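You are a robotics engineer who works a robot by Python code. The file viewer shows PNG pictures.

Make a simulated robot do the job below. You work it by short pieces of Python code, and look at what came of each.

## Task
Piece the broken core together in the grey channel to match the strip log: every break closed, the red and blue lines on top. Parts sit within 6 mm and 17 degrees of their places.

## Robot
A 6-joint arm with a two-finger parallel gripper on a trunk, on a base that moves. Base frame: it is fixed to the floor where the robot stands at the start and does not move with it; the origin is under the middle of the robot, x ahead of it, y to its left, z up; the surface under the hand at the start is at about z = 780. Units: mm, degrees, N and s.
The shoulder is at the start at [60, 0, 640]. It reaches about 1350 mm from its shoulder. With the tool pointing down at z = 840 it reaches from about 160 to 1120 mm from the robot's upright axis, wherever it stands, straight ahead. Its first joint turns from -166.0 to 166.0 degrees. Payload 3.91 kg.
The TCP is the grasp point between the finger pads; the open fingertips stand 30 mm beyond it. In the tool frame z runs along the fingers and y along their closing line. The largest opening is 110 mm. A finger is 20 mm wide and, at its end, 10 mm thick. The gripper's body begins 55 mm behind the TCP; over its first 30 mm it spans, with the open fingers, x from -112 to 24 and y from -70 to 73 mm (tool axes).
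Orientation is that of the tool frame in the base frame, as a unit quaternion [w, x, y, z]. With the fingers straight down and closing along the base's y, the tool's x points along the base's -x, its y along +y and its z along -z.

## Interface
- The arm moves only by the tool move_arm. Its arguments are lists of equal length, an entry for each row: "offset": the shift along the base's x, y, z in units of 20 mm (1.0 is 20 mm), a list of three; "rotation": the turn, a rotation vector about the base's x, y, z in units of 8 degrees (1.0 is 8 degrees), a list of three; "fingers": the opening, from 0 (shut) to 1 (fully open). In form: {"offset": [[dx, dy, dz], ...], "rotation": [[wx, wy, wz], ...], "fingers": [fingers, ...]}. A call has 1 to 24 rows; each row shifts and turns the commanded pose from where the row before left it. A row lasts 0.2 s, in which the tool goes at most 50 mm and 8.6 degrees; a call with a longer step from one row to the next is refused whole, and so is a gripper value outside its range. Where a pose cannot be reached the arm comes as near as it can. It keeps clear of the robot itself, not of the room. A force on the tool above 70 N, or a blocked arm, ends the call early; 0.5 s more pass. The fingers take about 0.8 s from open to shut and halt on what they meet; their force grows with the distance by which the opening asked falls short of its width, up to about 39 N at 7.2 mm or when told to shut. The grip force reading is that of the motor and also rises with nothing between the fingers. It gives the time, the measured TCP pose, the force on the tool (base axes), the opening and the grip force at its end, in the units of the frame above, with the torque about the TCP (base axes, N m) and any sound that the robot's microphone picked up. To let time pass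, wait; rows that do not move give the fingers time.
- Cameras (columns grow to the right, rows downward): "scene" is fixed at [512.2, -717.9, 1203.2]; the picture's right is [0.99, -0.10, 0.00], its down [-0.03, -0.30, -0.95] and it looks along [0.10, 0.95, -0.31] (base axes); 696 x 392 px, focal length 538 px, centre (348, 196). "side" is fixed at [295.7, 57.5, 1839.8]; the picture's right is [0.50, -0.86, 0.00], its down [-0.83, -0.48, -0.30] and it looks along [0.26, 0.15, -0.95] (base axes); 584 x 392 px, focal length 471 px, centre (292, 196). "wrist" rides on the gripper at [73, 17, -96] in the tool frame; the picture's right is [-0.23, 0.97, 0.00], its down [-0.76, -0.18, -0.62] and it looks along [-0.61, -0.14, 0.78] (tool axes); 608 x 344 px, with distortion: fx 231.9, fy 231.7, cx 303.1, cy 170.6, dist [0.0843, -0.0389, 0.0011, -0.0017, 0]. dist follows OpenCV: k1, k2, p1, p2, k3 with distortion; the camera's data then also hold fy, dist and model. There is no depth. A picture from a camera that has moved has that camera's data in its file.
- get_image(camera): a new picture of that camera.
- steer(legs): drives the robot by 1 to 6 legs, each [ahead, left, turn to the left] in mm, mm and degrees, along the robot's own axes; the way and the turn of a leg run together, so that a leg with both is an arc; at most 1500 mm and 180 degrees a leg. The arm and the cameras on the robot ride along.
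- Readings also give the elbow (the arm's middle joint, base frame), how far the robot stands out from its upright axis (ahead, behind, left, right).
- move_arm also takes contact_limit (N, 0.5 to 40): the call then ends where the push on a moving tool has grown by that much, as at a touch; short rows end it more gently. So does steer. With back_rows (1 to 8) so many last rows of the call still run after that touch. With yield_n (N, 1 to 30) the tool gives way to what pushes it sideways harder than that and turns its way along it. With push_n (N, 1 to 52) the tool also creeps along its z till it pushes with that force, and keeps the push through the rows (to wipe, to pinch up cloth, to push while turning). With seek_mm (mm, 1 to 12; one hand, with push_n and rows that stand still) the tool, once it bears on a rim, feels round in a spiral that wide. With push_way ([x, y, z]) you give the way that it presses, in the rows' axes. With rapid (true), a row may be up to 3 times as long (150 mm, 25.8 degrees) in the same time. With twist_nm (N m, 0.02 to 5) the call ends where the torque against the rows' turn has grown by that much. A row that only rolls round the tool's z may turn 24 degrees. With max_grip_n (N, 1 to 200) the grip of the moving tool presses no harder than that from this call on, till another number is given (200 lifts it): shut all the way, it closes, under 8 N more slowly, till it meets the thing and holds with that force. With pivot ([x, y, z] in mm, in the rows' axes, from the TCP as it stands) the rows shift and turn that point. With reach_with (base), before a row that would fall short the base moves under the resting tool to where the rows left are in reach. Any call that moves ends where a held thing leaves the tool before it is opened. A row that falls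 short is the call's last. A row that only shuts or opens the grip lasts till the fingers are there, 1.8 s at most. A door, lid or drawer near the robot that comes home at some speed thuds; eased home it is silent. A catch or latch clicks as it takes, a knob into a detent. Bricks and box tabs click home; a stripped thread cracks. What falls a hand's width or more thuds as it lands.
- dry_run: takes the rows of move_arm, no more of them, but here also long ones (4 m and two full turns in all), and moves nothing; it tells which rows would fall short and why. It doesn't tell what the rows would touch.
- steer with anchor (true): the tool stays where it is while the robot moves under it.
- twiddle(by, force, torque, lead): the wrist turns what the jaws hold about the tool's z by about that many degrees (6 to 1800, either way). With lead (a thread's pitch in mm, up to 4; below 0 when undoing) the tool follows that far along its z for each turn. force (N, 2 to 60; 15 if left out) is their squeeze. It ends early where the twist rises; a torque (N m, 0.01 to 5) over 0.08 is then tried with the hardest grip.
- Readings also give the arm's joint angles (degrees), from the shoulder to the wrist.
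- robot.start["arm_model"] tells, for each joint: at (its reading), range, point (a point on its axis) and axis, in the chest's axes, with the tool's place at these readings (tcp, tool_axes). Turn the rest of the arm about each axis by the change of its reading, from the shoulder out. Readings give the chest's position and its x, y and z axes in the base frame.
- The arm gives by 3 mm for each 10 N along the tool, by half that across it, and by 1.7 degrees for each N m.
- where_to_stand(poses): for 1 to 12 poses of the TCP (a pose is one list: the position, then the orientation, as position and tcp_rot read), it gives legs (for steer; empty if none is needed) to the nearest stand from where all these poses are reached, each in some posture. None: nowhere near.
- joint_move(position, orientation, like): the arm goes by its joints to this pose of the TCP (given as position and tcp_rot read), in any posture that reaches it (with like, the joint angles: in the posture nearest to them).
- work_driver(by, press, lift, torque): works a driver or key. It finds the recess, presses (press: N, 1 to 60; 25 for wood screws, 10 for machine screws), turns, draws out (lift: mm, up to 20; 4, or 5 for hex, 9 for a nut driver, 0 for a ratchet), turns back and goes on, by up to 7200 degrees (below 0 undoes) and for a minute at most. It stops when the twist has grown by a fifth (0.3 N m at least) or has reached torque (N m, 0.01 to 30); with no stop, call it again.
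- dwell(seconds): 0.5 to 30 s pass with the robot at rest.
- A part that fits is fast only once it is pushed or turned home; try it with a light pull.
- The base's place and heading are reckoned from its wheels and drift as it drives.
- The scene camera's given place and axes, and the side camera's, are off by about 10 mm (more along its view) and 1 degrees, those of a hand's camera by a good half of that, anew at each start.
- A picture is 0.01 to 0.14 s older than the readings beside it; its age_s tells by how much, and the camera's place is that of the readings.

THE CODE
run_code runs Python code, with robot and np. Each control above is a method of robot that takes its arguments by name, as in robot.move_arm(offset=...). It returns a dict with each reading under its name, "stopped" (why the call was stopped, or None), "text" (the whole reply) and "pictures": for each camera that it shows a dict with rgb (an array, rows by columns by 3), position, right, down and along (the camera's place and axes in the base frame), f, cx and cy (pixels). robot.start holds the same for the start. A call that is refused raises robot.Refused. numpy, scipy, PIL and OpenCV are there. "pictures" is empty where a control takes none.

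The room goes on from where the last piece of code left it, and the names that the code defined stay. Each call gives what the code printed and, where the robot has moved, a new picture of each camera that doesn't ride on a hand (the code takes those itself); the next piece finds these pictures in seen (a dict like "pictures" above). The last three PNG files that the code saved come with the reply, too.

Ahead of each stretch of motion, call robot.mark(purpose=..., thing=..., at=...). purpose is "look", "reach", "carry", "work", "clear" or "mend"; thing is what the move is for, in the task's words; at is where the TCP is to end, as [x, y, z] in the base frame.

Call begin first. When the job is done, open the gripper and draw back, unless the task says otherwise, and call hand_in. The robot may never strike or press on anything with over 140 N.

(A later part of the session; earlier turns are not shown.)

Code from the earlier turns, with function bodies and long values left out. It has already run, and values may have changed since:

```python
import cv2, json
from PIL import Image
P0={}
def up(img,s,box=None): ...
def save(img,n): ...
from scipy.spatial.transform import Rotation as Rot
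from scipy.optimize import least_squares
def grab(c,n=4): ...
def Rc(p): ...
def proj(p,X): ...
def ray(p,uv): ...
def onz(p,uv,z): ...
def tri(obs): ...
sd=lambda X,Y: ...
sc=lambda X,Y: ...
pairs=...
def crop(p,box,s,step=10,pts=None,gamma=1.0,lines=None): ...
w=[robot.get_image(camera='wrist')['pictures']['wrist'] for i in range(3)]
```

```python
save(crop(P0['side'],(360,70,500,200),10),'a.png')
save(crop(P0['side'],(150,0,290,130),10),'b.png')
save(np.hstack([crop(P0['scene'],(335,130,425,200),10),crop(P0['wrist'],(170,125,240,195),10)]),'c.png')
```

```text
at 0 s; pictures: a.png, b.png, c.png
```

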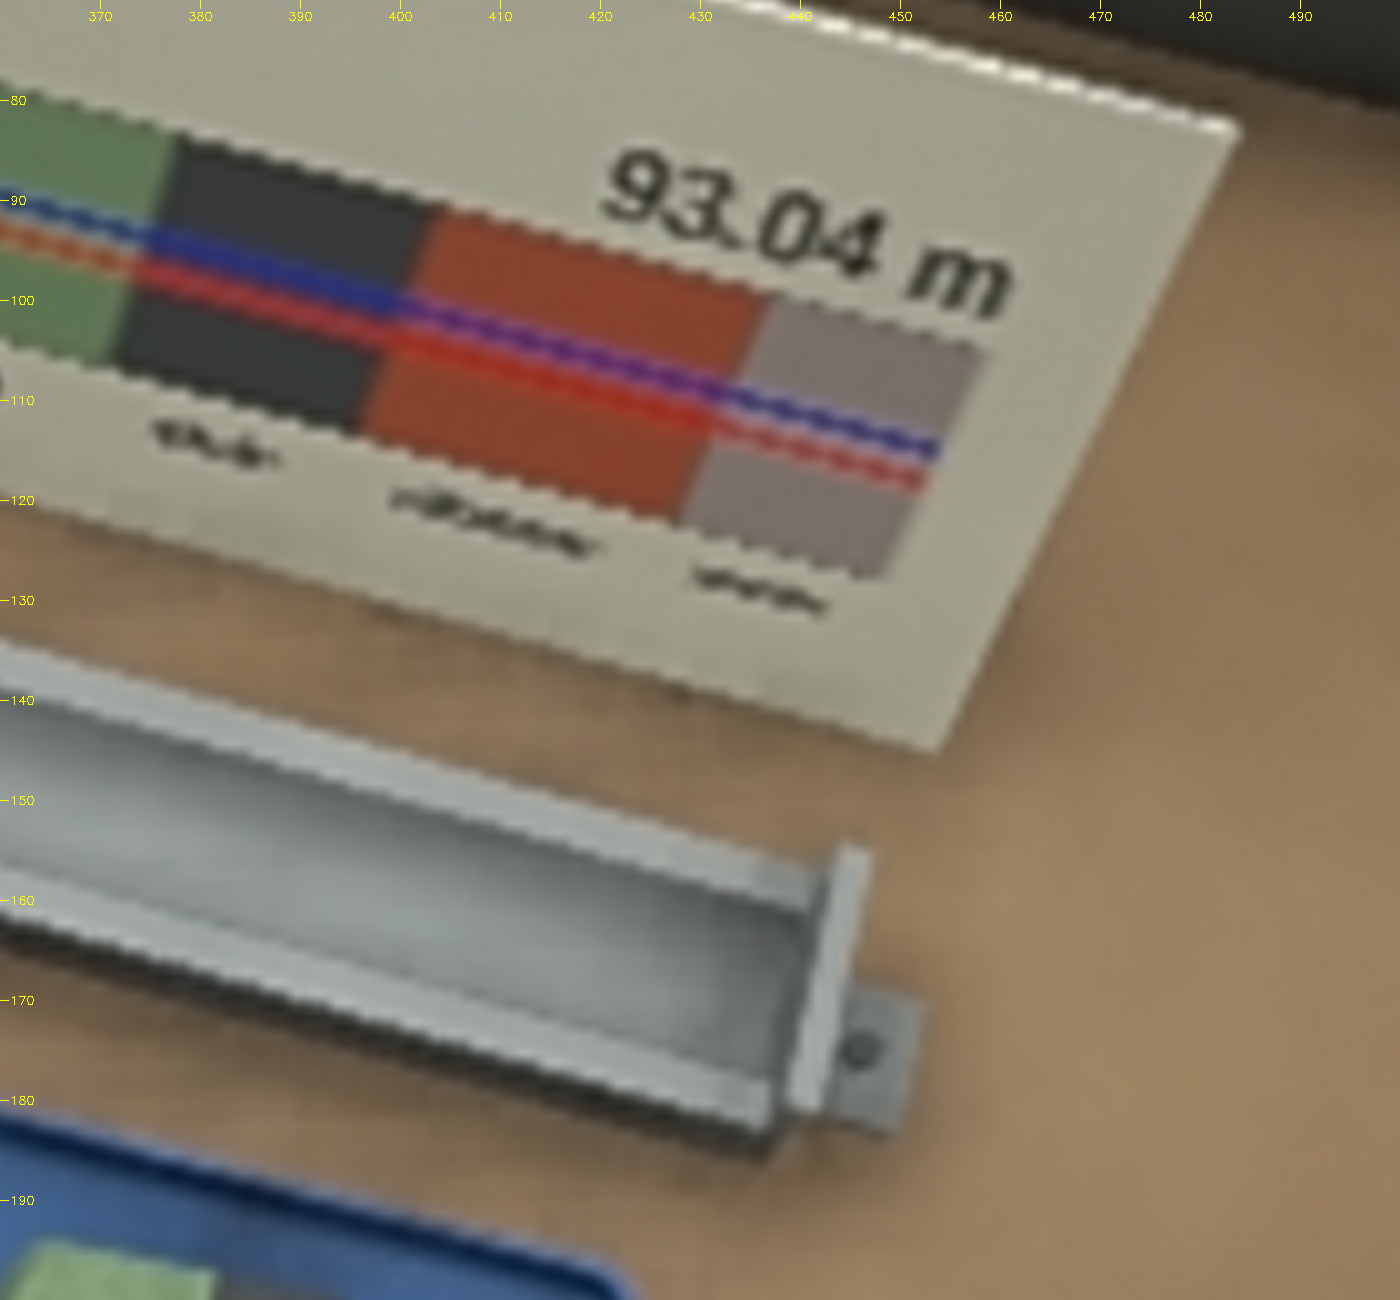

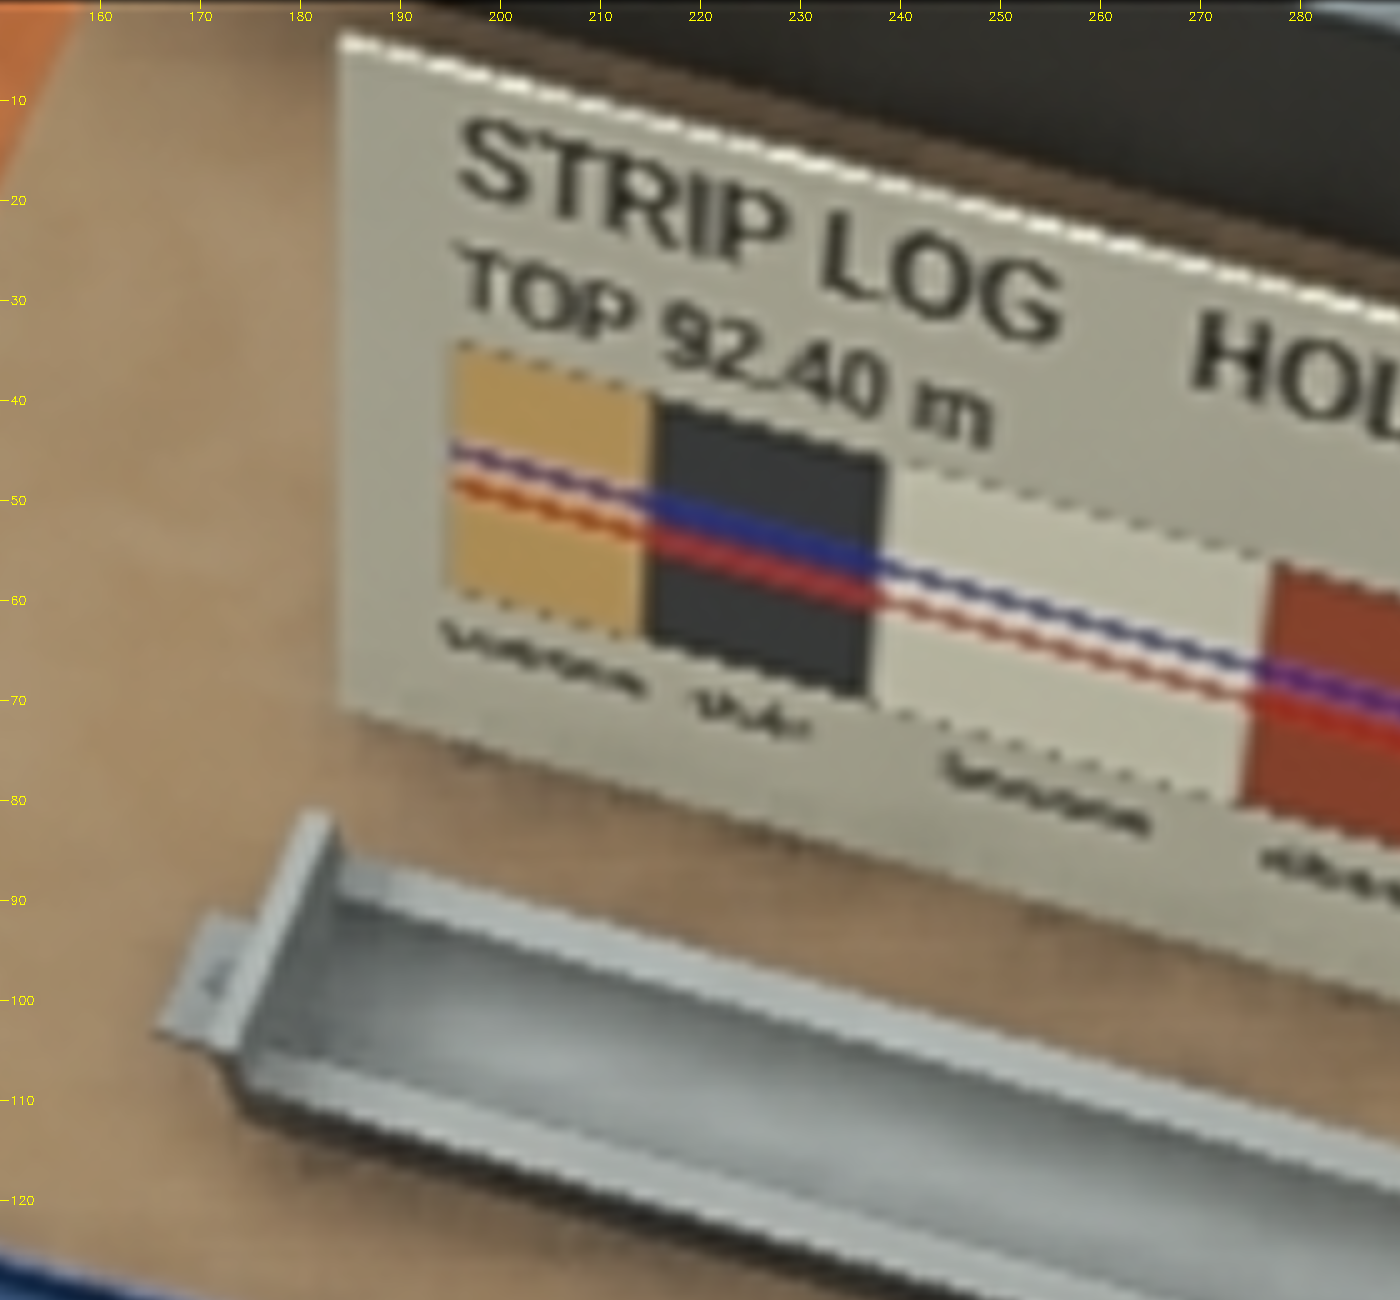

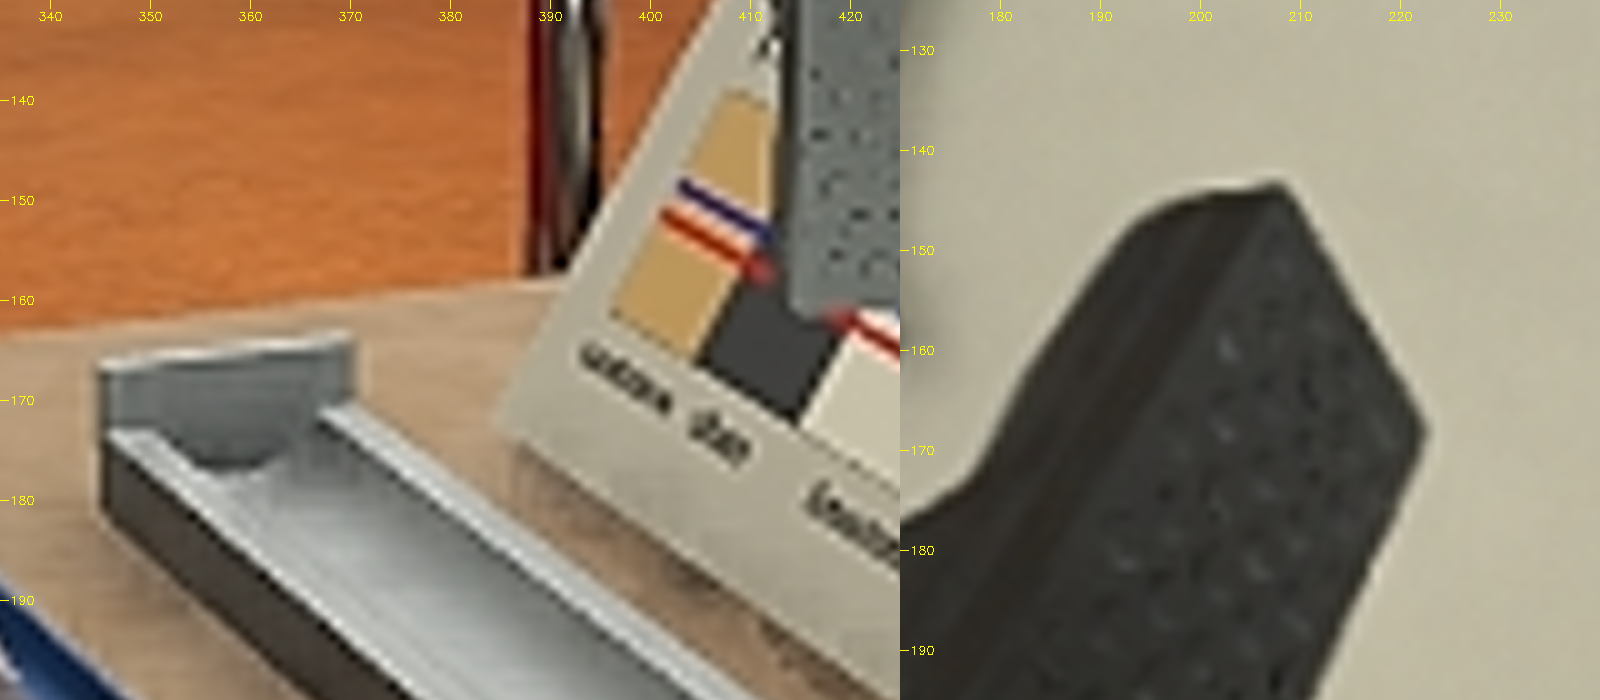

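```python
def q2R(q): return Rot.from_quat([q[1],q[2],q[3],q[0]]).as_matrix()
def R2q(R): q=Rot.from_matrix(R).as_quat(); return [q[3],q[0],q[1],q[2]]
P0['wrist']['tcp']=np.array(robot.start['position']); P0['wrist']['R']=q2R(robot.start['tcp_rot'])
for c in P0: P0[c]['name']=c
par=dict(x0=650,y0=580,z0=780,yaw=-76.3,L=660,W=33,w=22,H=40,h=24,e=7,sL=-30,sR=680,tB=80,zB=3,tT=160,zT=150,tb=100,zb=40,tt=130,zt=90)
for i,v in enumerate([0,52,110,205,275,355,450,510,590,640]): par['s%d'%i]=v
for c in ['side','scene','wrist']:
    for k in 'xyzabc': par[c+k]=0.
def cam(p,par_=None):
    pr=par if par_ is None else par_
    n=p['name']; d=np.array([pr[n+k] for k in 'xyz']); w=np.radians([pr[n+k] for k in 'abc'])
    R=Rc(p); q=dict(p); q['position']=p['position']+R@d; R2=R@Rot.from_rotvec(w).as_matrix()
    q['right'],q['down'],q['along']=R2.T; return q
def chF(pr=None):
    pr=par if pr is None else pr
    a=np.radians(pr['yaw']); return np.array([pr['x0'],pr['y0'],pr['z0']]),np.array([[np.cos(a),-np.sin(a),0],[np.sin(a),np.cos(a),0],[0,0,1]])
def ch(stz,pr=None):
    o,R=chF(pr); return o+np.asarray(stz,float)@R.T
def ich(X):
    o,R=chF(); return (np.asarray(X)-o)@R
OBS=[]
def add(p,d,sig=0.5):
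    for k,v in d.items(): OBS.append((p,k,np.array(v,float),sig))
add(P0['side'],{'sR,tB,zB':(453.8,145.3),'sR,tT,zT':(484,83.3),'sL,tB,zB':(183.8,70.8),'sL,tT,zT':(183.8,4.8),
's0,tt,zt':(195.2,34.1),'s1,tt,zt':(215.3,39.3),'s2,tt,zt':(238.7,45.6),'s3,tt,zt':(277.2,55.8),'s6,tt,zt':(377.5,83.2),'s7,tt,zt':(403.8,90.2),'s8,tt,zt':(437,99.3),'s9,tt,zt':(458.8,105.2),
's0,tb,zb':(194.8,58.8),'s1,tb,zb':(214.3,63.8),'s2,tb,zb':(237,70),'s3,tb,zb':(274.3,80.2),'s6,tb,zb':(371,106.4),'s7,tb,zb':(396,113.3),'s8,tb,zb':(428,122.3),'s9,tb,zb':(448.5,127.8),
's4,tt,zt':sd(896,254),'s4,tb,zb':sd(881,349),'s5,tt,zt':sd(1027,289),'s5,tb,zb':sd(1007,383),
'L+e,W,H':(447.2,155),'L,W,H':(444,154.3),'L+e,-W,H':(442,181.2),'L,-W,H':(438.8,180.6),'L,-W,h':(436.7,183),'L,-w,h':(437.3,178.3),'L,w,h':(440.8,161.3),'L,W,h':(441.7,157),
'0,W,H':(183.3,81.6),'-e,W,H':(180.5,81),'0,-W,H':(173.7,105),'-e,-W,H':(171,104.3),'0,W,h':(184,85.7),'0,w,h':(183,89.5),'0,-W,h':(174.5,108.5)})
add(P0['scene'],{'L+e,-W,H':(495.2,289.2),'L+e,W,H':(535,280.7),'L,-W,H':(492.2,287),'L,W,H':(532,278.8),'L+e,-W,0':(494,312.6),'L+e,W,0':(532.7,304.5),'L,-W,h':(491.8,297),
'0,-W,H':(345,166.7),'0,W,H':(370.3,164.2),'0,-W,h':(345.5,173.2),'0,-w,h':(350,173),'0,w,h':(366.3,171),'0,W,h':(370,170.6),'0,-W,0':(345.2,181.5),
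'sR,tB,zB':(568.2,301.3),'sL,tB,zB':(384.5,172.5),'sR,tT,zT':(629,202),'s0,tb,zb':(396,161.3),'s1,tb,zb':(404.4,166.3),'s2,tb,zb':(414.8,172.7),'s3,tb,zb':(433.5,184.5),'s9,tb,zb':(568,269),'s8,tb,zb':(546.5,255),'s0,tt,zt':(408,138.8),
's6,tt,zt':(513.2,193.8),'s6,tb,zb':(496.5,223.2),'s7,tt,zt':(535,204.5),'s7,tb,zb':(517,236.2),'s8,tt,zt':(566.7,220),'s9,tt,zt':(590.2,232)})
add(P0['wrist'],{'s7,tb,zb':(540.8,147.2),'s6,tb,zb':(582.8,133.7),'s7,tt,zt':(563.7,181),'L,-W,h':(443.3,108.7),'L,-W,H':(447.7,113.3)})
T0=P0['wrist']['tcp'];R0=P0['wrist']['R']
for p,t,uv in [('scene',(10,55,30),(414.3,161.6)),('scene',(-10,55,30),(432.7,160.5)),('scene',(10,-64,30),(449,202)),('scene',(-10,-64,30),(472.3,200.5)),
 ('wrist',(10,55,30),(404.7,101.3)),('wrist',(-10,55,30),(403,133.5)),('wrist',(10,-55,30),(208.2,143.2)),('wrist',(-10,-55,30),(222.8,168.2))]:
    OBS.append((P0[p],T0+R0@np.array(t),np.array(uv),1.0))
PRI={'z0':(780,8)}
def BA(show=1.2):
    global par
    keys=list(par)
    def res(x,raw=False):
        pr=dict(zip(keys,x)); out=[]; cc={}
        for p,k,uv,sig in OBS:
            if id(p) not in cc: cc[id(p)]=cam(p,pr)
            X=ch(eval(k,{},pr),pr) if isinstance(k,str) else k
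            out.append((proj(cc[id(p)],X)[0]-uv)/(1 if raw else sig))
        if raw: return out
        out=list(np.ravel(out))
        for c,(a,b) in dict(side=(8,.8),scene=(8,.8),wrist=(4,.5)).items():
            out+=[pr[c+'x']/a,pr[c+'y']/a,pr[c+'z']/a/1.6]+[pr[c+k]/b for k in 'abc']
        for k,(m,s) in PRI.items(): out.append((eval(k,{},pr)-m)/s)
        return np.array(out)
    s=least_squares(res,np.array([par[k] for k in keys],float),loss='soft_l1',f_scale=2)
    par=dict(zip(keys,s.x)); sg=np.sqrt(np.diag(np.linalg.pinv(s.jac.T@s.jac)))
    print(', '.join('%s %.1f±%.1f'%(k,par[k],g) for k,g in zip(keys,sg)))
    rr=res(s.x,True); print('rms',np.sqrt(np.mean(np.square(rr))))
    for o,r in zip(OBS,rr):
        if np.abs(r).max()>show: print(o[0]['name'],o[1],r)
BA()
```

```text
x0 681.2±3.9, y0 585.4±8.1, z0 779.5±3.1, yaw -77.1±0.3, L 653.1±6.1, W 33.8±0.4, w 22.2±0.6, H 38.9±0.8, h 22.0±0.8, e 7.2±0.5, sL -24.7±1.2, sR 678.5±6.3, tB 82.9±1.2, zB 4.4±1.1, tT 168.1±2.0, zT 151.0±1.9, tb 103.2±1.1, zb 41.1±1.0, tt 134.9±1.4, zt 96.5±1.3, s0 4.9±1.1, s1 56.0±1.2, s2 115.4±1.5, s3 211.9±2.3, s4 278.6±2.9, s5 358.6±3.6, s6 456.9±4.4, s7 519.1±4.9, s8 597.7±5.6, s9 648.4±6.0, sidex 2.6±6.1, sidey -3.2±6.4, sidez 5.1±7.4, sidea 0.7±0.3, sideb 0.6±0.3, sidec 0.2±0.2, scenex 2.3±2.4, sceney -0.9±1.4, scenez -2.1±4.9, scenea -1.7±0.1, sceneb 0.2±0.2, scenec 0.8±0.3, wristx 1.3±0.7, wristy -0.7±0.9, wristz 11.3±0.7, wrista -0.3±0.3, wristb 0.1±0.3, wristc 0.2±0.2
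rms 0.28727305901989064
at 0 s; pictures: none, as the robot has not moved
```

```python
fa=lambda L:np.array(L)/8+[105,120]; fb=lambda L:np.array(L)/8+[250,160]; fc=lambda L:np.array(L)/7+[240,155]
CL={}
CL[1]=[('side',fb,dict(A=[(566,152),(555,240),(542,318)],B=[(247,117),(262,220),(292,280)],M=[(402,130),(380,220),(362,293)],sil=[(247,117),(402,130),(566,152),(362,293),(542,318)],red=[(265,222),(380,238),(548,259)],blue=[(380,265),(545,283)])),
('scene',fc,dict(A=[(870,483),(930,497),(952,550),(925,625),(865,654),(805,625),(791,575),(828,508)],M=[(800,420),(740,447),(700,510),(706,560)],B=[(730,380),(680,408),(664,470)],red=[(682,410),(826,510)],blue=[(672,440),(806,533)]))]
CL[2]=[('side',fa,dict(A=[(775,553),(745,600),(742,650),(765,715)],B=[(1080,660),(1060,655),(1000,690),(958,745),(950,785),(990,780),(1050,725)],M=[(910,595),(865,660),(837,735)],sil=[(790,555),(910,595),(1060,645),(837,742),(945,790)],blue=[(750,665),(860,705),(955,740)],red=[(752,692),(845,722),(948,760)])),
('scene',fc,dict(B=[(295,316),(360,335),(404,400),(380,452),(320,470),(255,440),(230,380),(248,340)],M=[(290,272),(240,288),(217,325)],A=[(275,233),(225,255),(203,305)],blue=[(228,260),(260,325)],red=[(214,278),(244,342)]))]
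CL[3]=[('side',fa,dict(A=[(640,222),(655,255),(620,320),(545,357),(515,330),(545,265),(600,225)],B=[(360,120),(300,165),(243,237)],M=[(425,150),(385,190),(368,240),(378,292)],sil=[(243,240),(378,295),(515,352),(375,122),(630,212)],blue=[(390,135),(470,168),(590,208)])),
('scene',fc,dict(A=[(455,126),(510,150),(535,195),(470,263),(410,240),(385,185),(410,140)],M=[(435,84),(385,105),(370,150)],B=[(405,65),(365,85),(350,115)]))]
CL[4]=[('side',fb,dict(A=[(755,580),(755,630),(780,710),(815,758)],B=[(1030,607),(1065,660),(1095,740),(1098,790)],M=[(910,598),(895,680),(875,765)],sil=[(765,575),(910,595),(1025,605),(875,767),(1090,795)],red=[(755,615),(905,636),(1055,652)],blue=[(760,592),(910,608),(1040,625)])),
('scene',fc,dict(B=[(790,824),(826,870),(800,980),(725,1052),(687,1000),(715,890)],M=[(680,742),(600,775),(560,850),(565,900)],A=[(605,676),(550,710),(520,790)],red=[(630,695),(700,755),(785,825)]))]
CL[5]=[('side',fa,dict(A=[(457,492),(448,560),(448,640),(460,680),(472,600)],B=[(262,408),(215,425),(170,465),(125,515)],M=[(385,465),(340,500),(310,550),(303,600)],sil=[(275,410),(385,463),(455,490),(128,522),(303,603),(455,680)],red=[(182,455),(325,517),(445,570)],blue=[(165,475),(312,542),(445,602)])),
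('scene',fc,dict(A=[(190,160),(235,175),(248,215),(215,275),(160,297),(120,260),(135,190)],M=[(175,131),(125,150),(105,195)],B=[(160,91),(115,108),(98,150)],red=[(156,95),(166,158)],blue=[(137,100),(146,168)]))]
CL[6]=[('side',fb,dict(A=[(912,272),(875,345),(845,385),(810,415),(860,335)],B=[(1158,320),(1120,390),(1098,470)],M=[(1053,297),(1040,370),(1005,457)],sil=[(920,272),(1053,297),(1155,318),(815,420),(1005,458),(1095,475)],blue=[(875,353),(1035,381),(1115,396)],red=[(850,375),(1025,408),(1112,425)])),
('scene',fc,dict(B=[(1165,752),(1235,780),(1260,860),(1220,940),(1145,968),(1070,935),(1045,865),(1082,790)],M=[(1130,715),(1065,722),(1010,770),(988,830)],A=[(1010,637),(950,647),(900,680),(877,735)],red=[(924,656),(1080,789)],blue=[(958,647),(1105,768)]))]
CL[7]=[('side',fb,dict(B=[(205,413),(232,470),(222,550),(190,586),(155,530),(165,450)],A=[(492,467),(485,520),(460,580),(432,620)],M=[(366,442),(345,520),(322,603)],sil=[(215,413),(366,442),(490,466),(195,587),(322,605),(425,620)],red=[(235,452),(360,472),(488,493)],blue=[(235,477),(350,495),(482,517)])),
('scene',fc,dict(A=[(530,545),(585,560),(604,605),(570,665),(490,698),(425,660),(445,590)],M=[(460,495),(400,540),(380,600)],B=[(430,448),(370,475),(330,545)],blue=[(430,450),(530,543)],red=[(455,452),(555,542)]))]
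CL[8]=[('side',fa,dict(A=[(855,240),(825,290),(828,360),(860,408)],B=[(1160,365),(1125,410),(1100,500),(1150,450)],M=[(1005,300),(955,355),(930,432)],sil=[(870,240),(1005,298),(1150,352),(865,410),(930,437),(1095,508)],blue=[(835,275),(975,335),(1128,395)],red=[(825,300),(960,358),(1115,420)])),
('scene',fc,dict(B=[(625,287),(675,305),(695,355),(670,412),(610,432),(555,405),(540,355),(570,305)],M=[(590,230),(535,255),(515,300)],A=[(570,187),(520,215),(502,265)],red=[(560,192),(605,284)],blue=[(580,190),(630,282)]))]
G=dict(r=25.,la=9.,zc=808.)
flip={1:1,2:0,3:1,4:0,5:1,6:0,7:1,8:0}
for i in range(1,9):
    n,f,d=CL[i][0]; m=f(d['M']); X=onz(cam(P0['side']),(m[0]+m[-1])/2,808)[0]
    G.update({f'x{i}':X[0],f'y{i}':X[1],f'yaw{i}':-77+180*flip[i],f'roll{i}':{1:-35,2:45,3:60,4:-35,5:-10,6:25,7:20,8:0}[i],f'a{i}':40.,f'b{i}':40.})
for i in range(1,8): G[f'p{i}']=0.;G[f'q{i}']=0.
def pose(i,g=None):
    g=G if g is None else g
    return np.array([g[f'x{i}'],g[f'y{i}'],g['zc']]),Rot.from_euler('ZX',[g[f'yaw{i}'],g[f'roll{i}']],degrees=True).as_matrix()
def ends(i,y,z,g):
    return -g[f'a{i}']+g.get(f'p{i-1}',0)*y+g.get(f'q{i-1}',0)*z, g[f'b{i}']+g.get(f'p{i}',0)*y+g.get(f'q{i}',0)*z
def curves(i,ps,cp,g=None,n=48,ext=0):
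    g=G if g is None else g
    o,R=ps; r=g['r']; th=np.linspace(0,2*np.pi,n+1); y=r*np.sin(th); z=r*np.cos(th)
    a,b=ends(i,y,z,g)
    C={'A':[np.c_[a,y,z]],'B':[np.c_[b,y,z]],'M':[np.c_[0*y,y,z]]}
    def line(t):
        y=r*np.sin(t);z=r*np.cos(t);a,b=ends(i,y,z,g); x=np.linspace(a-ext,b+ext,8); return np.c_[x,0*x+y,0*x+z]
    C['blue']=[line(np.radians(g['la']))];C['red']=[line(-np.radians(g['la']))]
    c=(cp-o)@R; t0=np.arctan2(c[1],c[2]); dt=np.arccos(min(1,r/np.hypot(c[1],c[2])))
    C['sil']=[line(t0+dt),line(t0-dt)]
    return {k:[o+x@R.T for x in v] for k,v in C.items()}
def pdist(pts,Ls):
    A=np.vstack([L[:-1] for L in Ls]);B=np.vstack([L[1:] for L in Ls]);D=B-A
    t=np.clip(((pts[:,None]-A)*D).sum(2)/((D*D).sum(1)+1e-12),0,1); E=pts[:,None]-(A+t[...,None]*D)
    d=np.linalg.norm(E,axis=2); j=d.argmin(1); k=np.arange(len(pts))
    return d[k,j]*np.sign(E[k,j,0]*D[j,1]-E[k,j,1]*D[j,0]+1e-12)
CC={c:cam(P0[c]) for c in P0}
def resG(g,ids=range(1,9)):
    out=[]
    for i in ids:
        for n,f,d in CL[i]:
            C=curves(i,pose(i,g),CC[n]['position'],g,ext=15)
            for k,v in d.items(): out+=list(pdist(f(v),[proj(CC[n],x) for x in C[k]]))
    return out
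keys=list(G)
s=least_squares(lambda x:resG(dict(zip(keys,x))),[G[k] for k in keys],loss='soft_l1',f_scale=.7,x_scale=[.03 if k[0] in 'pq' else 1 for k in keys],max_nfev=60)
G=dict(zip(keys,s.x)); print(np.sqrt(np.mean(s.fun**2)))
def showG():
    print('r %.2f la %.1f zc %.1f'%(G['r'],G['la'],G['zc']))
    for i in range(1,9):
        print(i,pose(i)[0],ich(pose(i)[0]),'yaw %.1f roll %.1f a %.1f b %.1f'%tuple(G[f'{k}{i}'] for k in ['yaw','roll','a','b']),'p %.2f q %.2f'%(G.get(f'p{i}',0),G.get(f'q{i}',0)),'layer %.1f log %.1f'%(G[f'b{i}']+G.get(f'a{i+1}',0),par[f's{i+1}']-par[f's{i}']))
showG()
def ov(p,poses):
    c=cam(p); return [proj(c,x) for i,ps in poses.items() for v in curves(i,ps,c['position']).values() for x in v]
AP={i:pose(i) for i in range(1,9)}
save(crop(P0['side'],(110,120,410,275),5.5,lines=ov(P0['side'],AP)),'a.png')
save(crop(P0['scene'],(240,155,440,315),7,lines=ov(P0['scene'],AP)),'b.png')
```

```text
0.6464891154263609
r 23.95 la 9.3 zc 807.0
1 [620.98 215.96 807.01] [ 346.76 -140.85   27.52] yaw 112.2 roll -44.7 a 49.9 b 30.9 p -0.44 q -0.04 layer 59.5 log 59.4
2 [489.31 358.91 807.01] [ 178.1  -237.43   27.52] yaw -80.1 roll 44.7 a 28.6 b 41.9 p 0.27 q -0.34 layer 99.1 log 96.5
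3 [538.47 554.29 807.01] [  -1.44 -146.05   27.52] yaw 97.5 roll 65.0 a 57.3 b 33.7 p -0.13 q -0.52 layer 62.2 log 66.7
4 [571.1   27.38 807.01] [ 519.52 -231.43   27.52] yaw -67.9 roll -31.6 a 28.4 b 47.9 p -0.49 q -0.26 layer 82.5 log 80.0
5 [449.01 511.47 807.01] [  20.41 -242.79   27.52] yaw 95.0 roll -15.7 a 34.6 b 50.6 p 0.49 q -0.06 layer 98.4 log 98.3
6 [669.69  32.09 807.01] [ 536.86 -134.26   27.52] yaw -71.8 roll 30.6 a 47.9 b 29.0 p 0.06 q -0.30 layer 60.7 log 62.2
7 [535.23 179.49 807.01] [ 363.25 -232.56   27.52] yaw 109.4 roll 14.7 a 31.6 b 40.4 p -0.04 q 0.17 layer 84.5 log 78.6
8 [581.74 385.85 807.01] [ 172.4  -141.32   27.52] yaw -84.4 roll 1.3 a 44.1 b 53.1 p 0.00 q 0.00 layer 53.1 log 50.7
at 0 s; pictures: a.png, b.png
```

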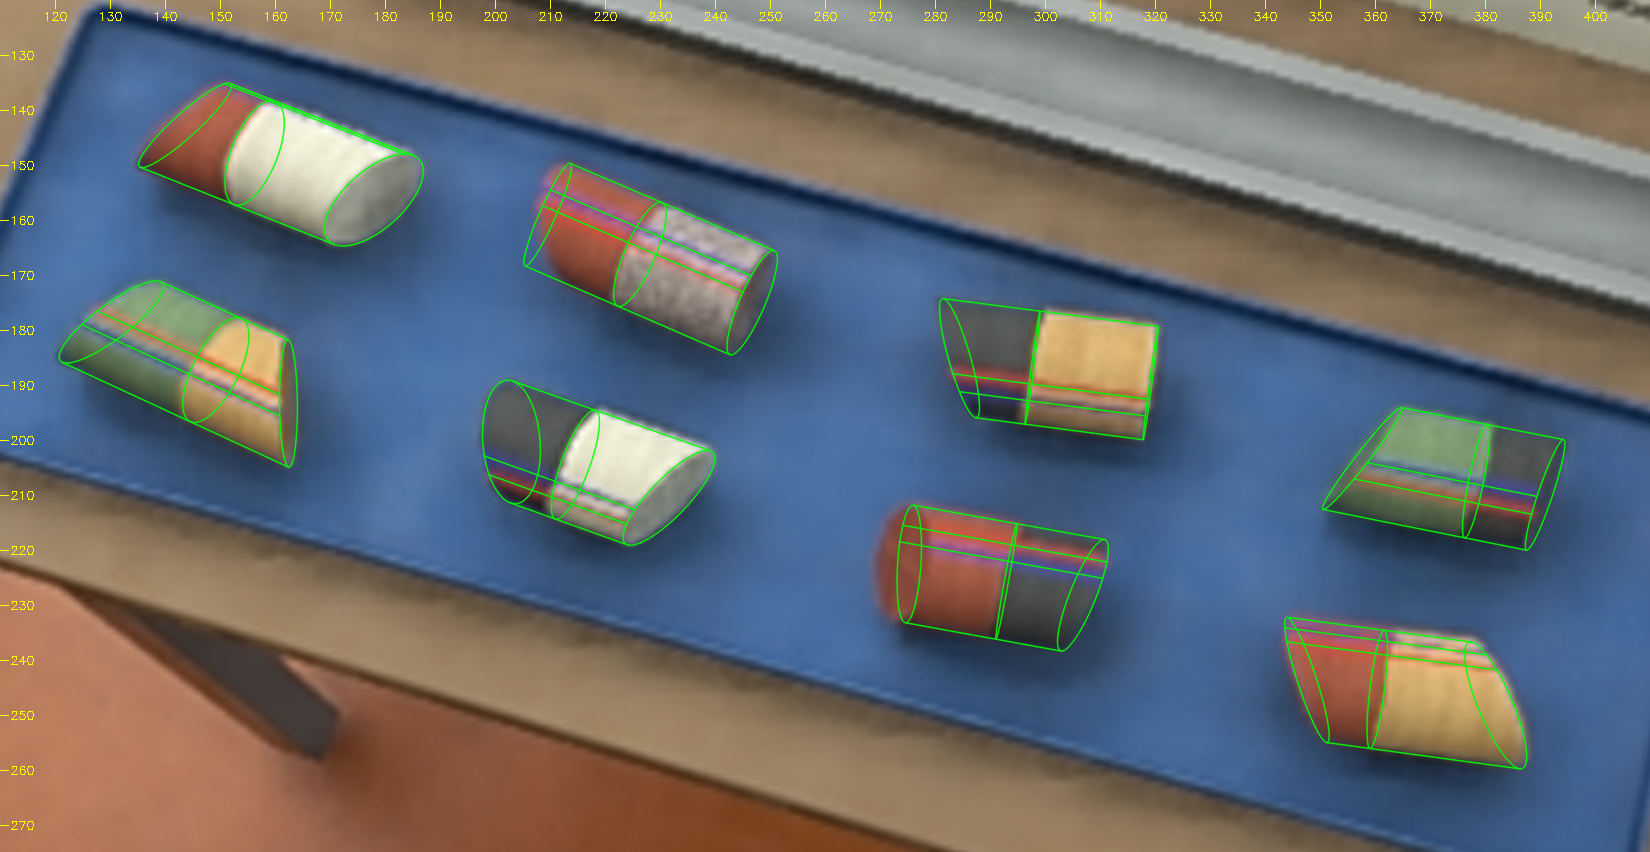

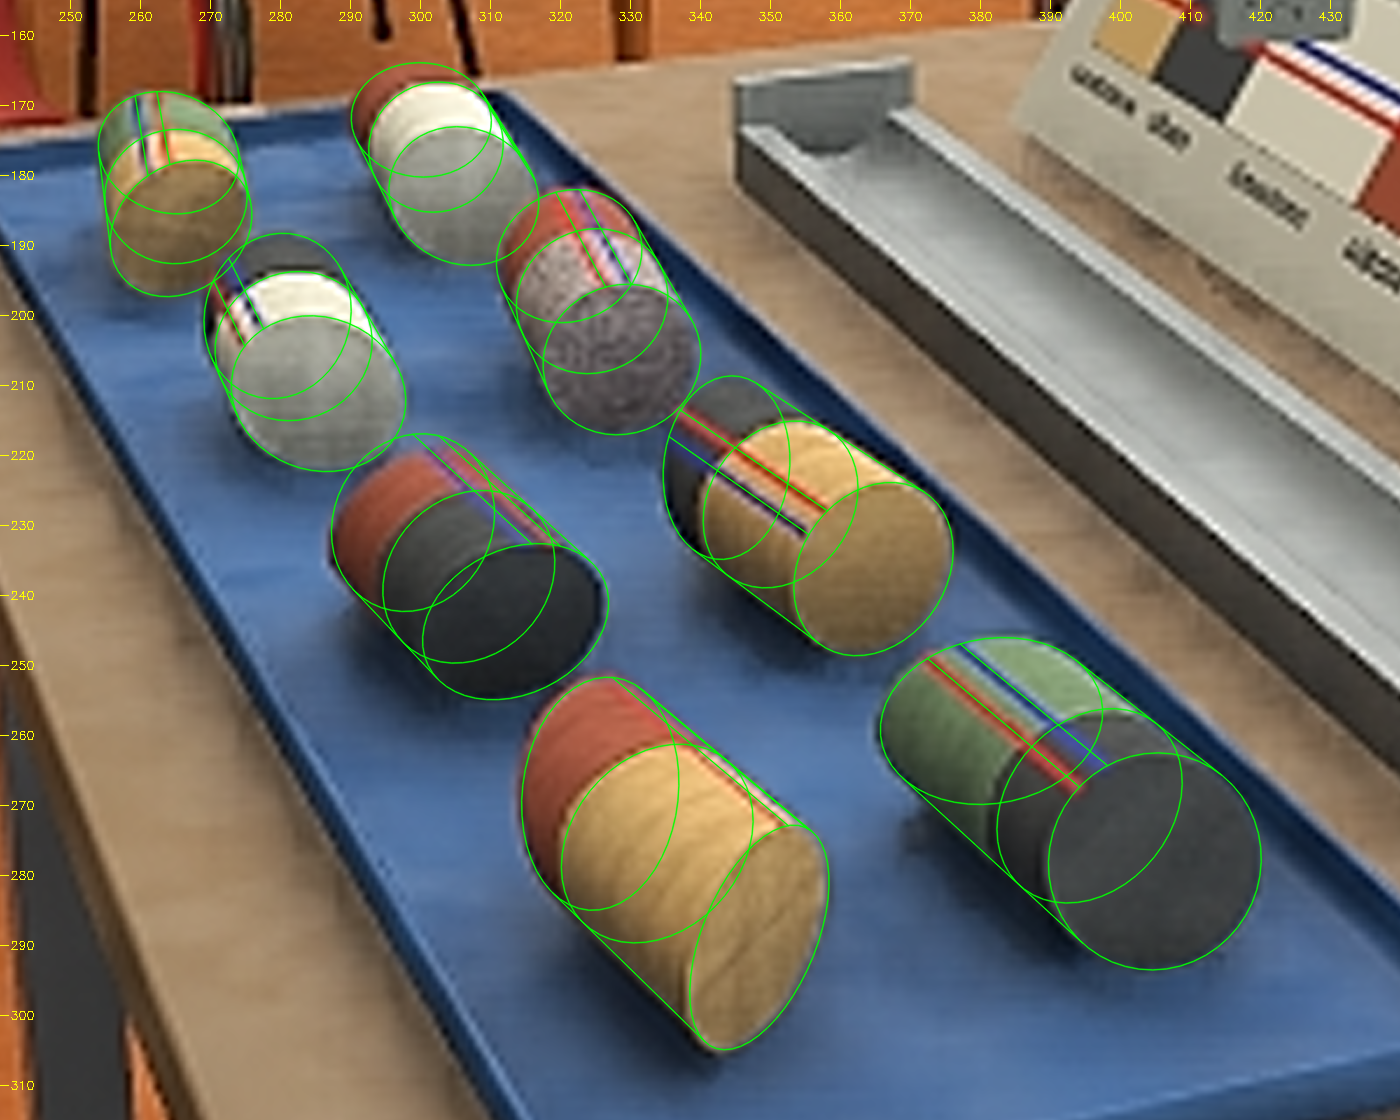

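```python
G['q7']=-.4;G['p7']=0
s=least_squares(lambda x:resG(dict(zip(keys,x))),[G[k] for k in keys],loss='soft_l1',f_scale=.7,x_scale=[.03 if k[0] in 'pq' else 1 for k in keys],max_nfev=40)
G=dict(zip(keys,s.x)); print(np.sqrt(np.mean(s.fun**2))); showG()
from scipy.spatial.transform import Slerp
ST=dict(P=np.array(robot.start['position'],float),R=q2R(robot.start['tcp_rot']),f=1.0,last=robot.start)
def toolR(yawx,tilt=0):
    # tool x horizontal along yawx; tilt: turn about the tool's x
    return Rot.from_euler('ZX',[yawx,180+tilt],degrees=True).as_matrix()
def rows(poses):
    P,R=ST['P'],ST['R']; o=[];w=[];f=[]
    for p,r,g in poses:
        o.append(((p-P)/20).tolist()); w.append((Rot.from_matrix(r@R.T).as_rotvec(degrees=True)/8).tolist()); f.append(float(np.clip(g,0,1))); P,R=p,r
    return dict(offset=o,rotation=w,fingers=f)
def yt(R):
    e=Rot.from_matrix(R@np.diag([1,-1,-1])).as_euler('ZYX',degrees=True); return e
def run(poses,**kw):
    for k in range(0,len(poses),24):
        part=poses[k:k+24]
        r=robot.move_arm(**rows(part),**kw); ST['last']=r
        ST['P'],ST['R'],ST['f']=part[-1]
        if r['stopped']:
            print('STOPPED',r['stopped']); ST['P']=np.array(r['position'],float); ST['R']=q2R(r['tcp_rot']); break
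    print('t',r['clock'],'pos',r['position'],'err',np.array(r['position'])-ST['P'],'ypr',yt(q2R(r['tcp_rot'])),'F',r['wrist_force'],'w',r['grip_width'],'gf',r['gripper_force'],{k:v for k,v in r.items() if 'sound' in k or 'mean' in k})
    return r
def line(p,R=None,f=None,n=None,v=40,w=7.5,start=None):
    P0_,R0_,f0=(ST['P'],ST['R'],ST['f']) if start is None else start
    R=R0_ if R is None else R; f=f0 if f is None else f; p=np.array(p,float)
    rv=Rot.from_matrix(R@R0_.T).as_rotvec(degrees=True)
    if n is None: n=int(max(1,np.ceil(np.linalg.norm(p-P0_)/v),np.ceil(np.linalg.norm(rv)/w)))
    return [(P0_+(p-P0_)*k/n,Rot.from_rotvec(rv*k/n,degrees=True).as_matrix()@R0_,f0+(f-f0)*k/n) for k in range(1,n+1)]
WV=[]
def wshot(n=3):
    ims=[]
    for i in range(n):
        r=robot.get_image(camera='wrist'); p=dict(r['pictures']['wrist']); ims.append(p['rgb'].astype(float))
    p['rgb']=np.clip(np.mean(ims,0)+.5,0,255).astype(np.uint8); p['name']='wrist'
    rr=r if 'position' in r else ST['last']
    p['tcp']=np.array(rr['position'],float); p['R']=q2R(rr['tcp_rot']); p['w']=rr['grip_width']; WV.append(p); return p
def mid(i): return (G[f'b{i}']-G[f'a{i}'])/2
def grasp(i,sgn,tilt,d=5,ps=None):
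    # sgn=+1: tool x along the piece's x; tilt in the piece's roll sense
    o,R=pose(i) if ps is None else ps
    c=o+R[:,0]*mid(i); yaw=np.degrees(np.arctan2(R[1,0],R[0,0]))
    Rt=toolR(yaw+(0 if sgn>0 else 180),tilt*sgn)
    return c-Rt[:,2]*(30-d),Rt
gp,gR=grasp(1,-1,-15); print(gp,gR)
pre=gp-gR[:,2]*75
path=line(pre,gR,f=.68,n=16)
print(robot.dry_run(**rows(path))['text'])
print(robot.get_image(camera='wrist')['text'])
```

```text
0.3818178747551279
r 23.95 la 9.3 zc 807.1
1 [620.98 215.91 807.11] [ 346.81 -140.87   27.63] yaw 112.2 roll -44.8 a 49.9 b 30.9 p -0.44 q -0.04 layer 59.5 log 59.4
2 [489.32 358.86 807.11] [ 178.15 -237.43   27.63] yaw -80.1 roll 44.8 a 28.6 b 41.9 p 0.26 q -0.34 layer 99.2 log 96.5
3 [538.45 554.22 807.11] [  -1.38 -146.08   27.63] yaw 97.5 roll 65.4 a 57.3 b 33.7 p -0.14 q -0.52 layer 62.2 log 66.7
4 [571.09  27.33 807.11] [ 519.57 -231.45   27.63] yaw -67.9 roll -31.6 a 28.5 b 47.9 p -0.49 q -0.26 layer 82.5 log 80.0
5 [449.01 511.41 807.11] [  20.46 -242.8    27.63] yaw 95.0 roll -15.7 a 34.7 b 50.5 p 0.49 q -0.06 layer 98.4 log 98.3
6 [669.68  32.03 807.11] [ 536.91 -134.28   27.63] yaw -71.9 roll 30.7 a 47.9 b 29.0 p 0.06 q -0.30 layer 60.7 log 62.2
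7 [535.15 179.39 807.11] [ 363.32 -232.66   27.63] yaw 109.6 roll 15.0 a 31.6 b 43.2 p -0.31 q -0.43 layer 75.9 log 78.6
8 [581.35 385.53 807.11] [ 172.62 -141.77   27.63] yaw -84.2 roll 0.4 a 32.7 b 52.9 p 0.00 q 0.00 layer 52.9 log 50.7
[618.57 204.67 831.26] [[ 0.38 -0.89  0.24]
 [-0.93 -0.36  0.1 ]
 [-0.   -0.26 -0.97]]
every row is in reach
taken
at 0 s; pictures: scene, side
```

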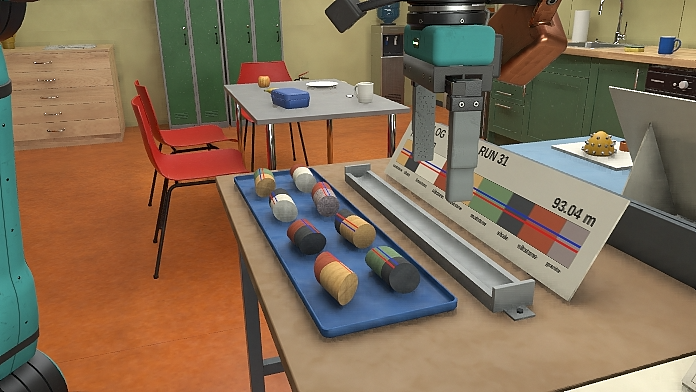

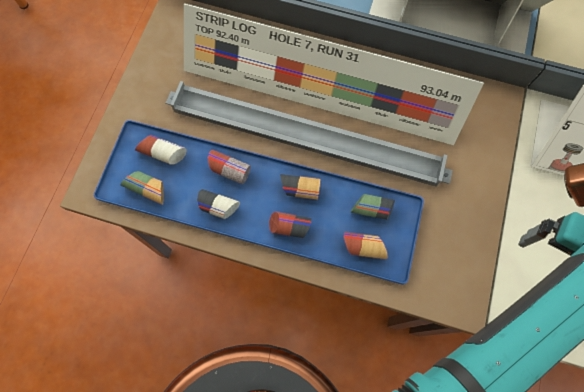

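```python
robot.mark(purpose='reach',thing='core piece 1 (sandstone/shale)',at=gp.tolist())
r=run(path[:10]); print(r['text'])
w1=wshot()
def lm(p):
    c=cam(p); ks=sorted({o[1] for o in OBS if isinstance(o[1],str)}); out={}
    for k in ks:
        X=ch(eval(k,{},par)); q=proj(c,X)[0]
        if (X-c['position'])@c['along']>0 and 0<q[0]<p['rgb'].shape[1] and 0<q[1]<p['rgb'].shape[0]: out[k]=q
    return out
L=lm(w1); print(L)
save(crop(w1,(0,0,608,344),2.7,step=20,pts=L.values(),lines=ov(w1,AP)),'a.png')
```

```text
t 2.6 pos [617.7, 25.9, 971.9] err [-0.37  0.92  0.32] ypr [-109.96    3.79    9.8 ] F [0.4, -0.7, 0.1] w 88.1 gf 0.1 {}
clock: 2.6
position: [617.7, 25.9, 971.9]
tcp_rot: [0.076, -0.569, 0.817, -0.051]
wrist_force: [0.4, -0.7, 0.1]
wrist_torque: [0.0, -0.02, 0.01]
grip_width: 88.1
gripper_force: 0.1
joint angles: [-2.8, -7.1, 0.0, 108.1, -0.4, 68.4, -66.8]
elbow: [31.4, -0.8, 1235.2]
joints allow a turn about the tool's z of: [240.0, -100.0]
robot x, y, heading: [1.8, -1.2, -0.1]
stands out: [677.0, 305.0, 305.0, 305.0]
chest position: [61.1, 0.0, 639.5]
chest axes: [[1.0, -0.0001, -0.0024], [0.0001, 1.0, -0.0001], [0.0024, 0.0001, 1.0]]
{'-e,-W,H': array([441.87, 290.74]), '-e,W,H': array([412.33, 294.59]), '0,-W,0': array([435.45, 271.44]), '0,-W,H': array([440.21, 289.49]), '0,-W,h': array([438.09, 281.41]), '0,-w,h': array([432.81, 282.22]), '0,W,H': array([410.64, 293.45]), '0,W,h': array([409.29, 285.84]), '0,w,h': array([413.94, 285.12]), 'L+e,-W,0': array([158.82,  52.42]), 'L+e,-W,H': array([137.59,  64.97]), 'L+e,W,0': array([142.45,  89.43]), 'L+e,W,H': array([122.31, 103.71]), 'L,-W,H': array([144.63,  70.13]), 'L,-W,h': array([153.97,  64.22]), 'L,-w,h': array([150.82,  71.34]), 'L,W,H': array([128.59, 107.75]), 'L,W,h': array([137.45, 101.14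]), 'L,w,h': array([140.01,  95.49]), 's0,tb,zb': array([383.53, 297.28]), 's0,tt,zt': array([374.49, 324.17]), 's1,tb,zb': array([371.09, 289.57]), 's1,tt,zt': array([361.24, 317.1 ]), 's2,tb,zb': array([355.59, 279.99]), 's2,tt,zt': array([344.68, 308.29]), 's3,tb,zb': array([327.67, 262.81]), 's3,tt,zt': array([314.64, 292.42]), 's4,tb,zb': array([305.99, 249.6 ]), 's4,tt,zt': array([291.14, 280.17]), 's5,tb,zb': array([276.75, 231.99]), 's5,tt,zt': array([259.2 , 263.83]), 's6,tb,zb': array([234.42, 206.97]), 's6,tt,zt': array([212.45, 240.59]), 's7,tb,zb': array([202.61, 188.51]), 's7,tt,zt': array([176.98, 223.4 ]), 's8,tb,zb': array([154.76, 161.07]), 's8,tt,zt': array([123.31, 197.76]), 's9,tb,zb': array([118.22, 140.19]), 's9,tt,zt': array([ 82.37, 178.09]), 'sL,tB,zB': array([395.53, 285.1 ]), 'sR,tB,zB': array([117.11, 103.84]), 'sR,tT,zT': array([ 14.56, 209.2 ])}
at 3 s; pictures: scene, side, a.png
```

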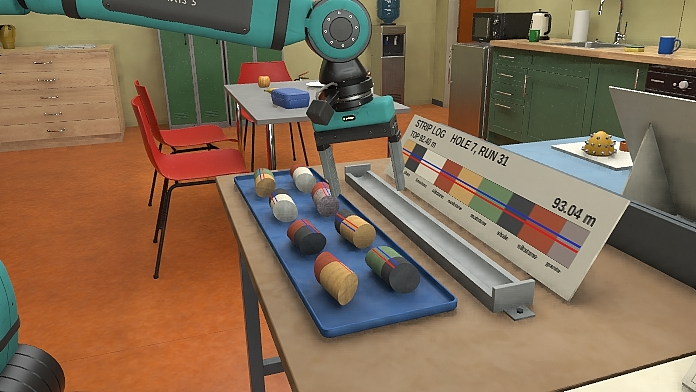

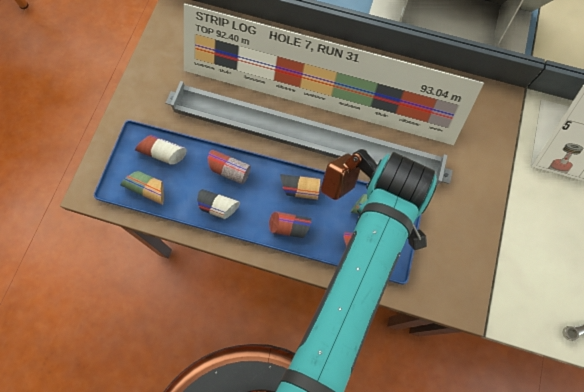

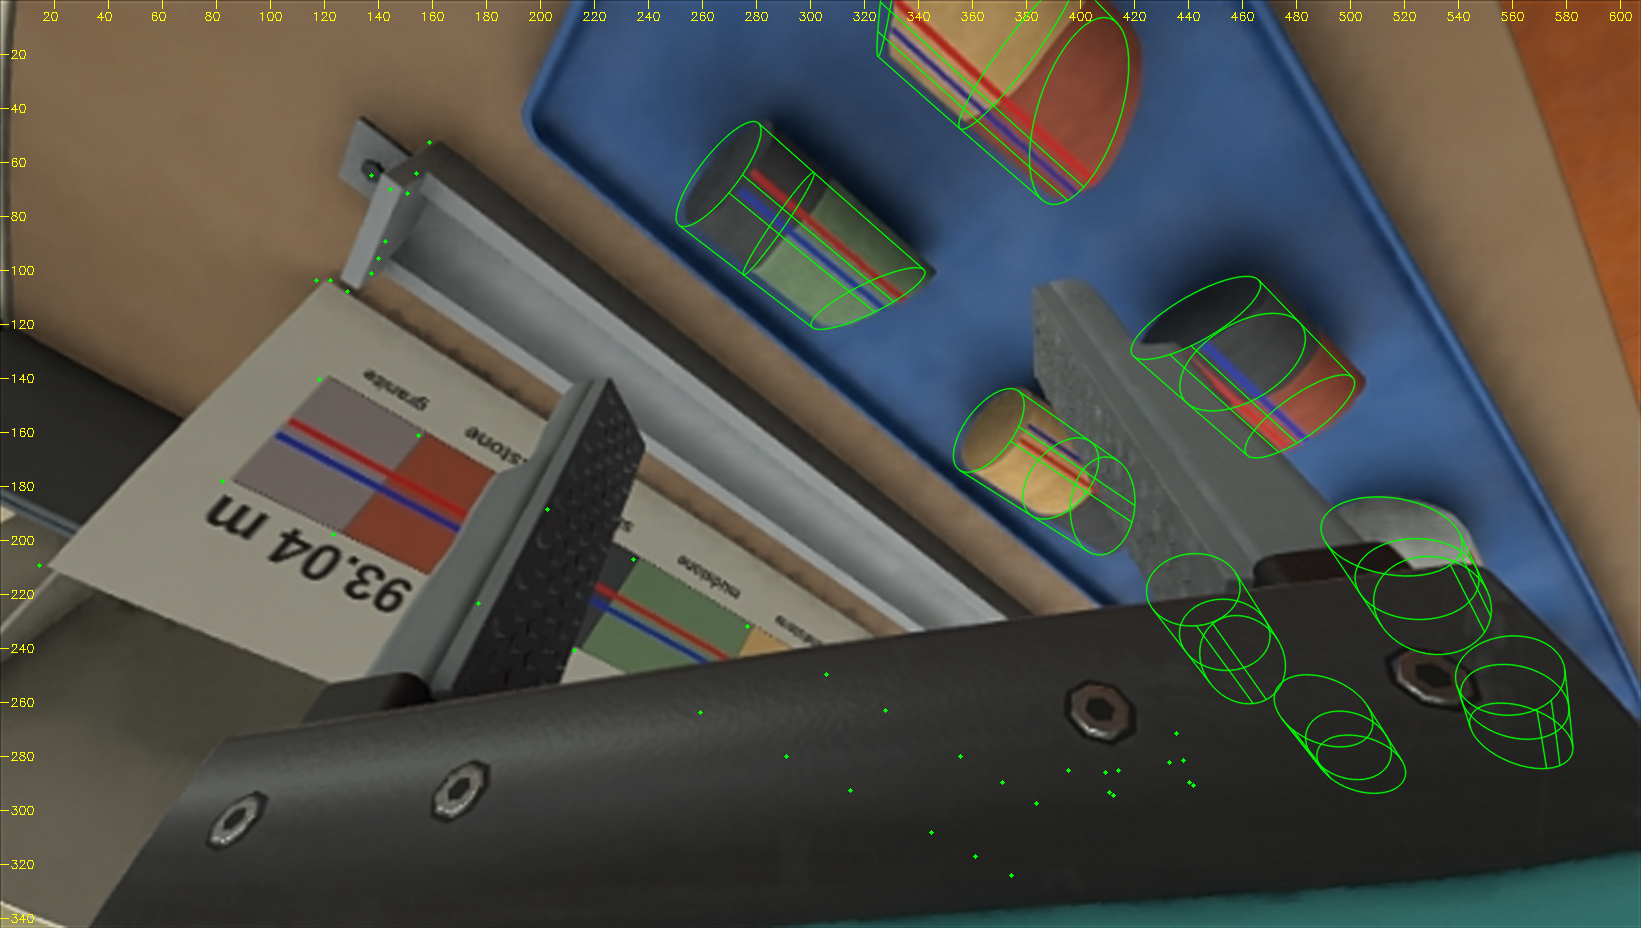

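```python
S1={c:dict(grab(c),name=c) for c in ['scene','side']}
save(crop(w1,(10,30,170,215),7),'a.png')
save(crop(w1,(190,95,430,260),6),'b.png')
save(crop(S1['scene'],(310,110,490,230),8),'c.png')
```

```text
at 3 s; pictures: a.png, b.png, c.png
```

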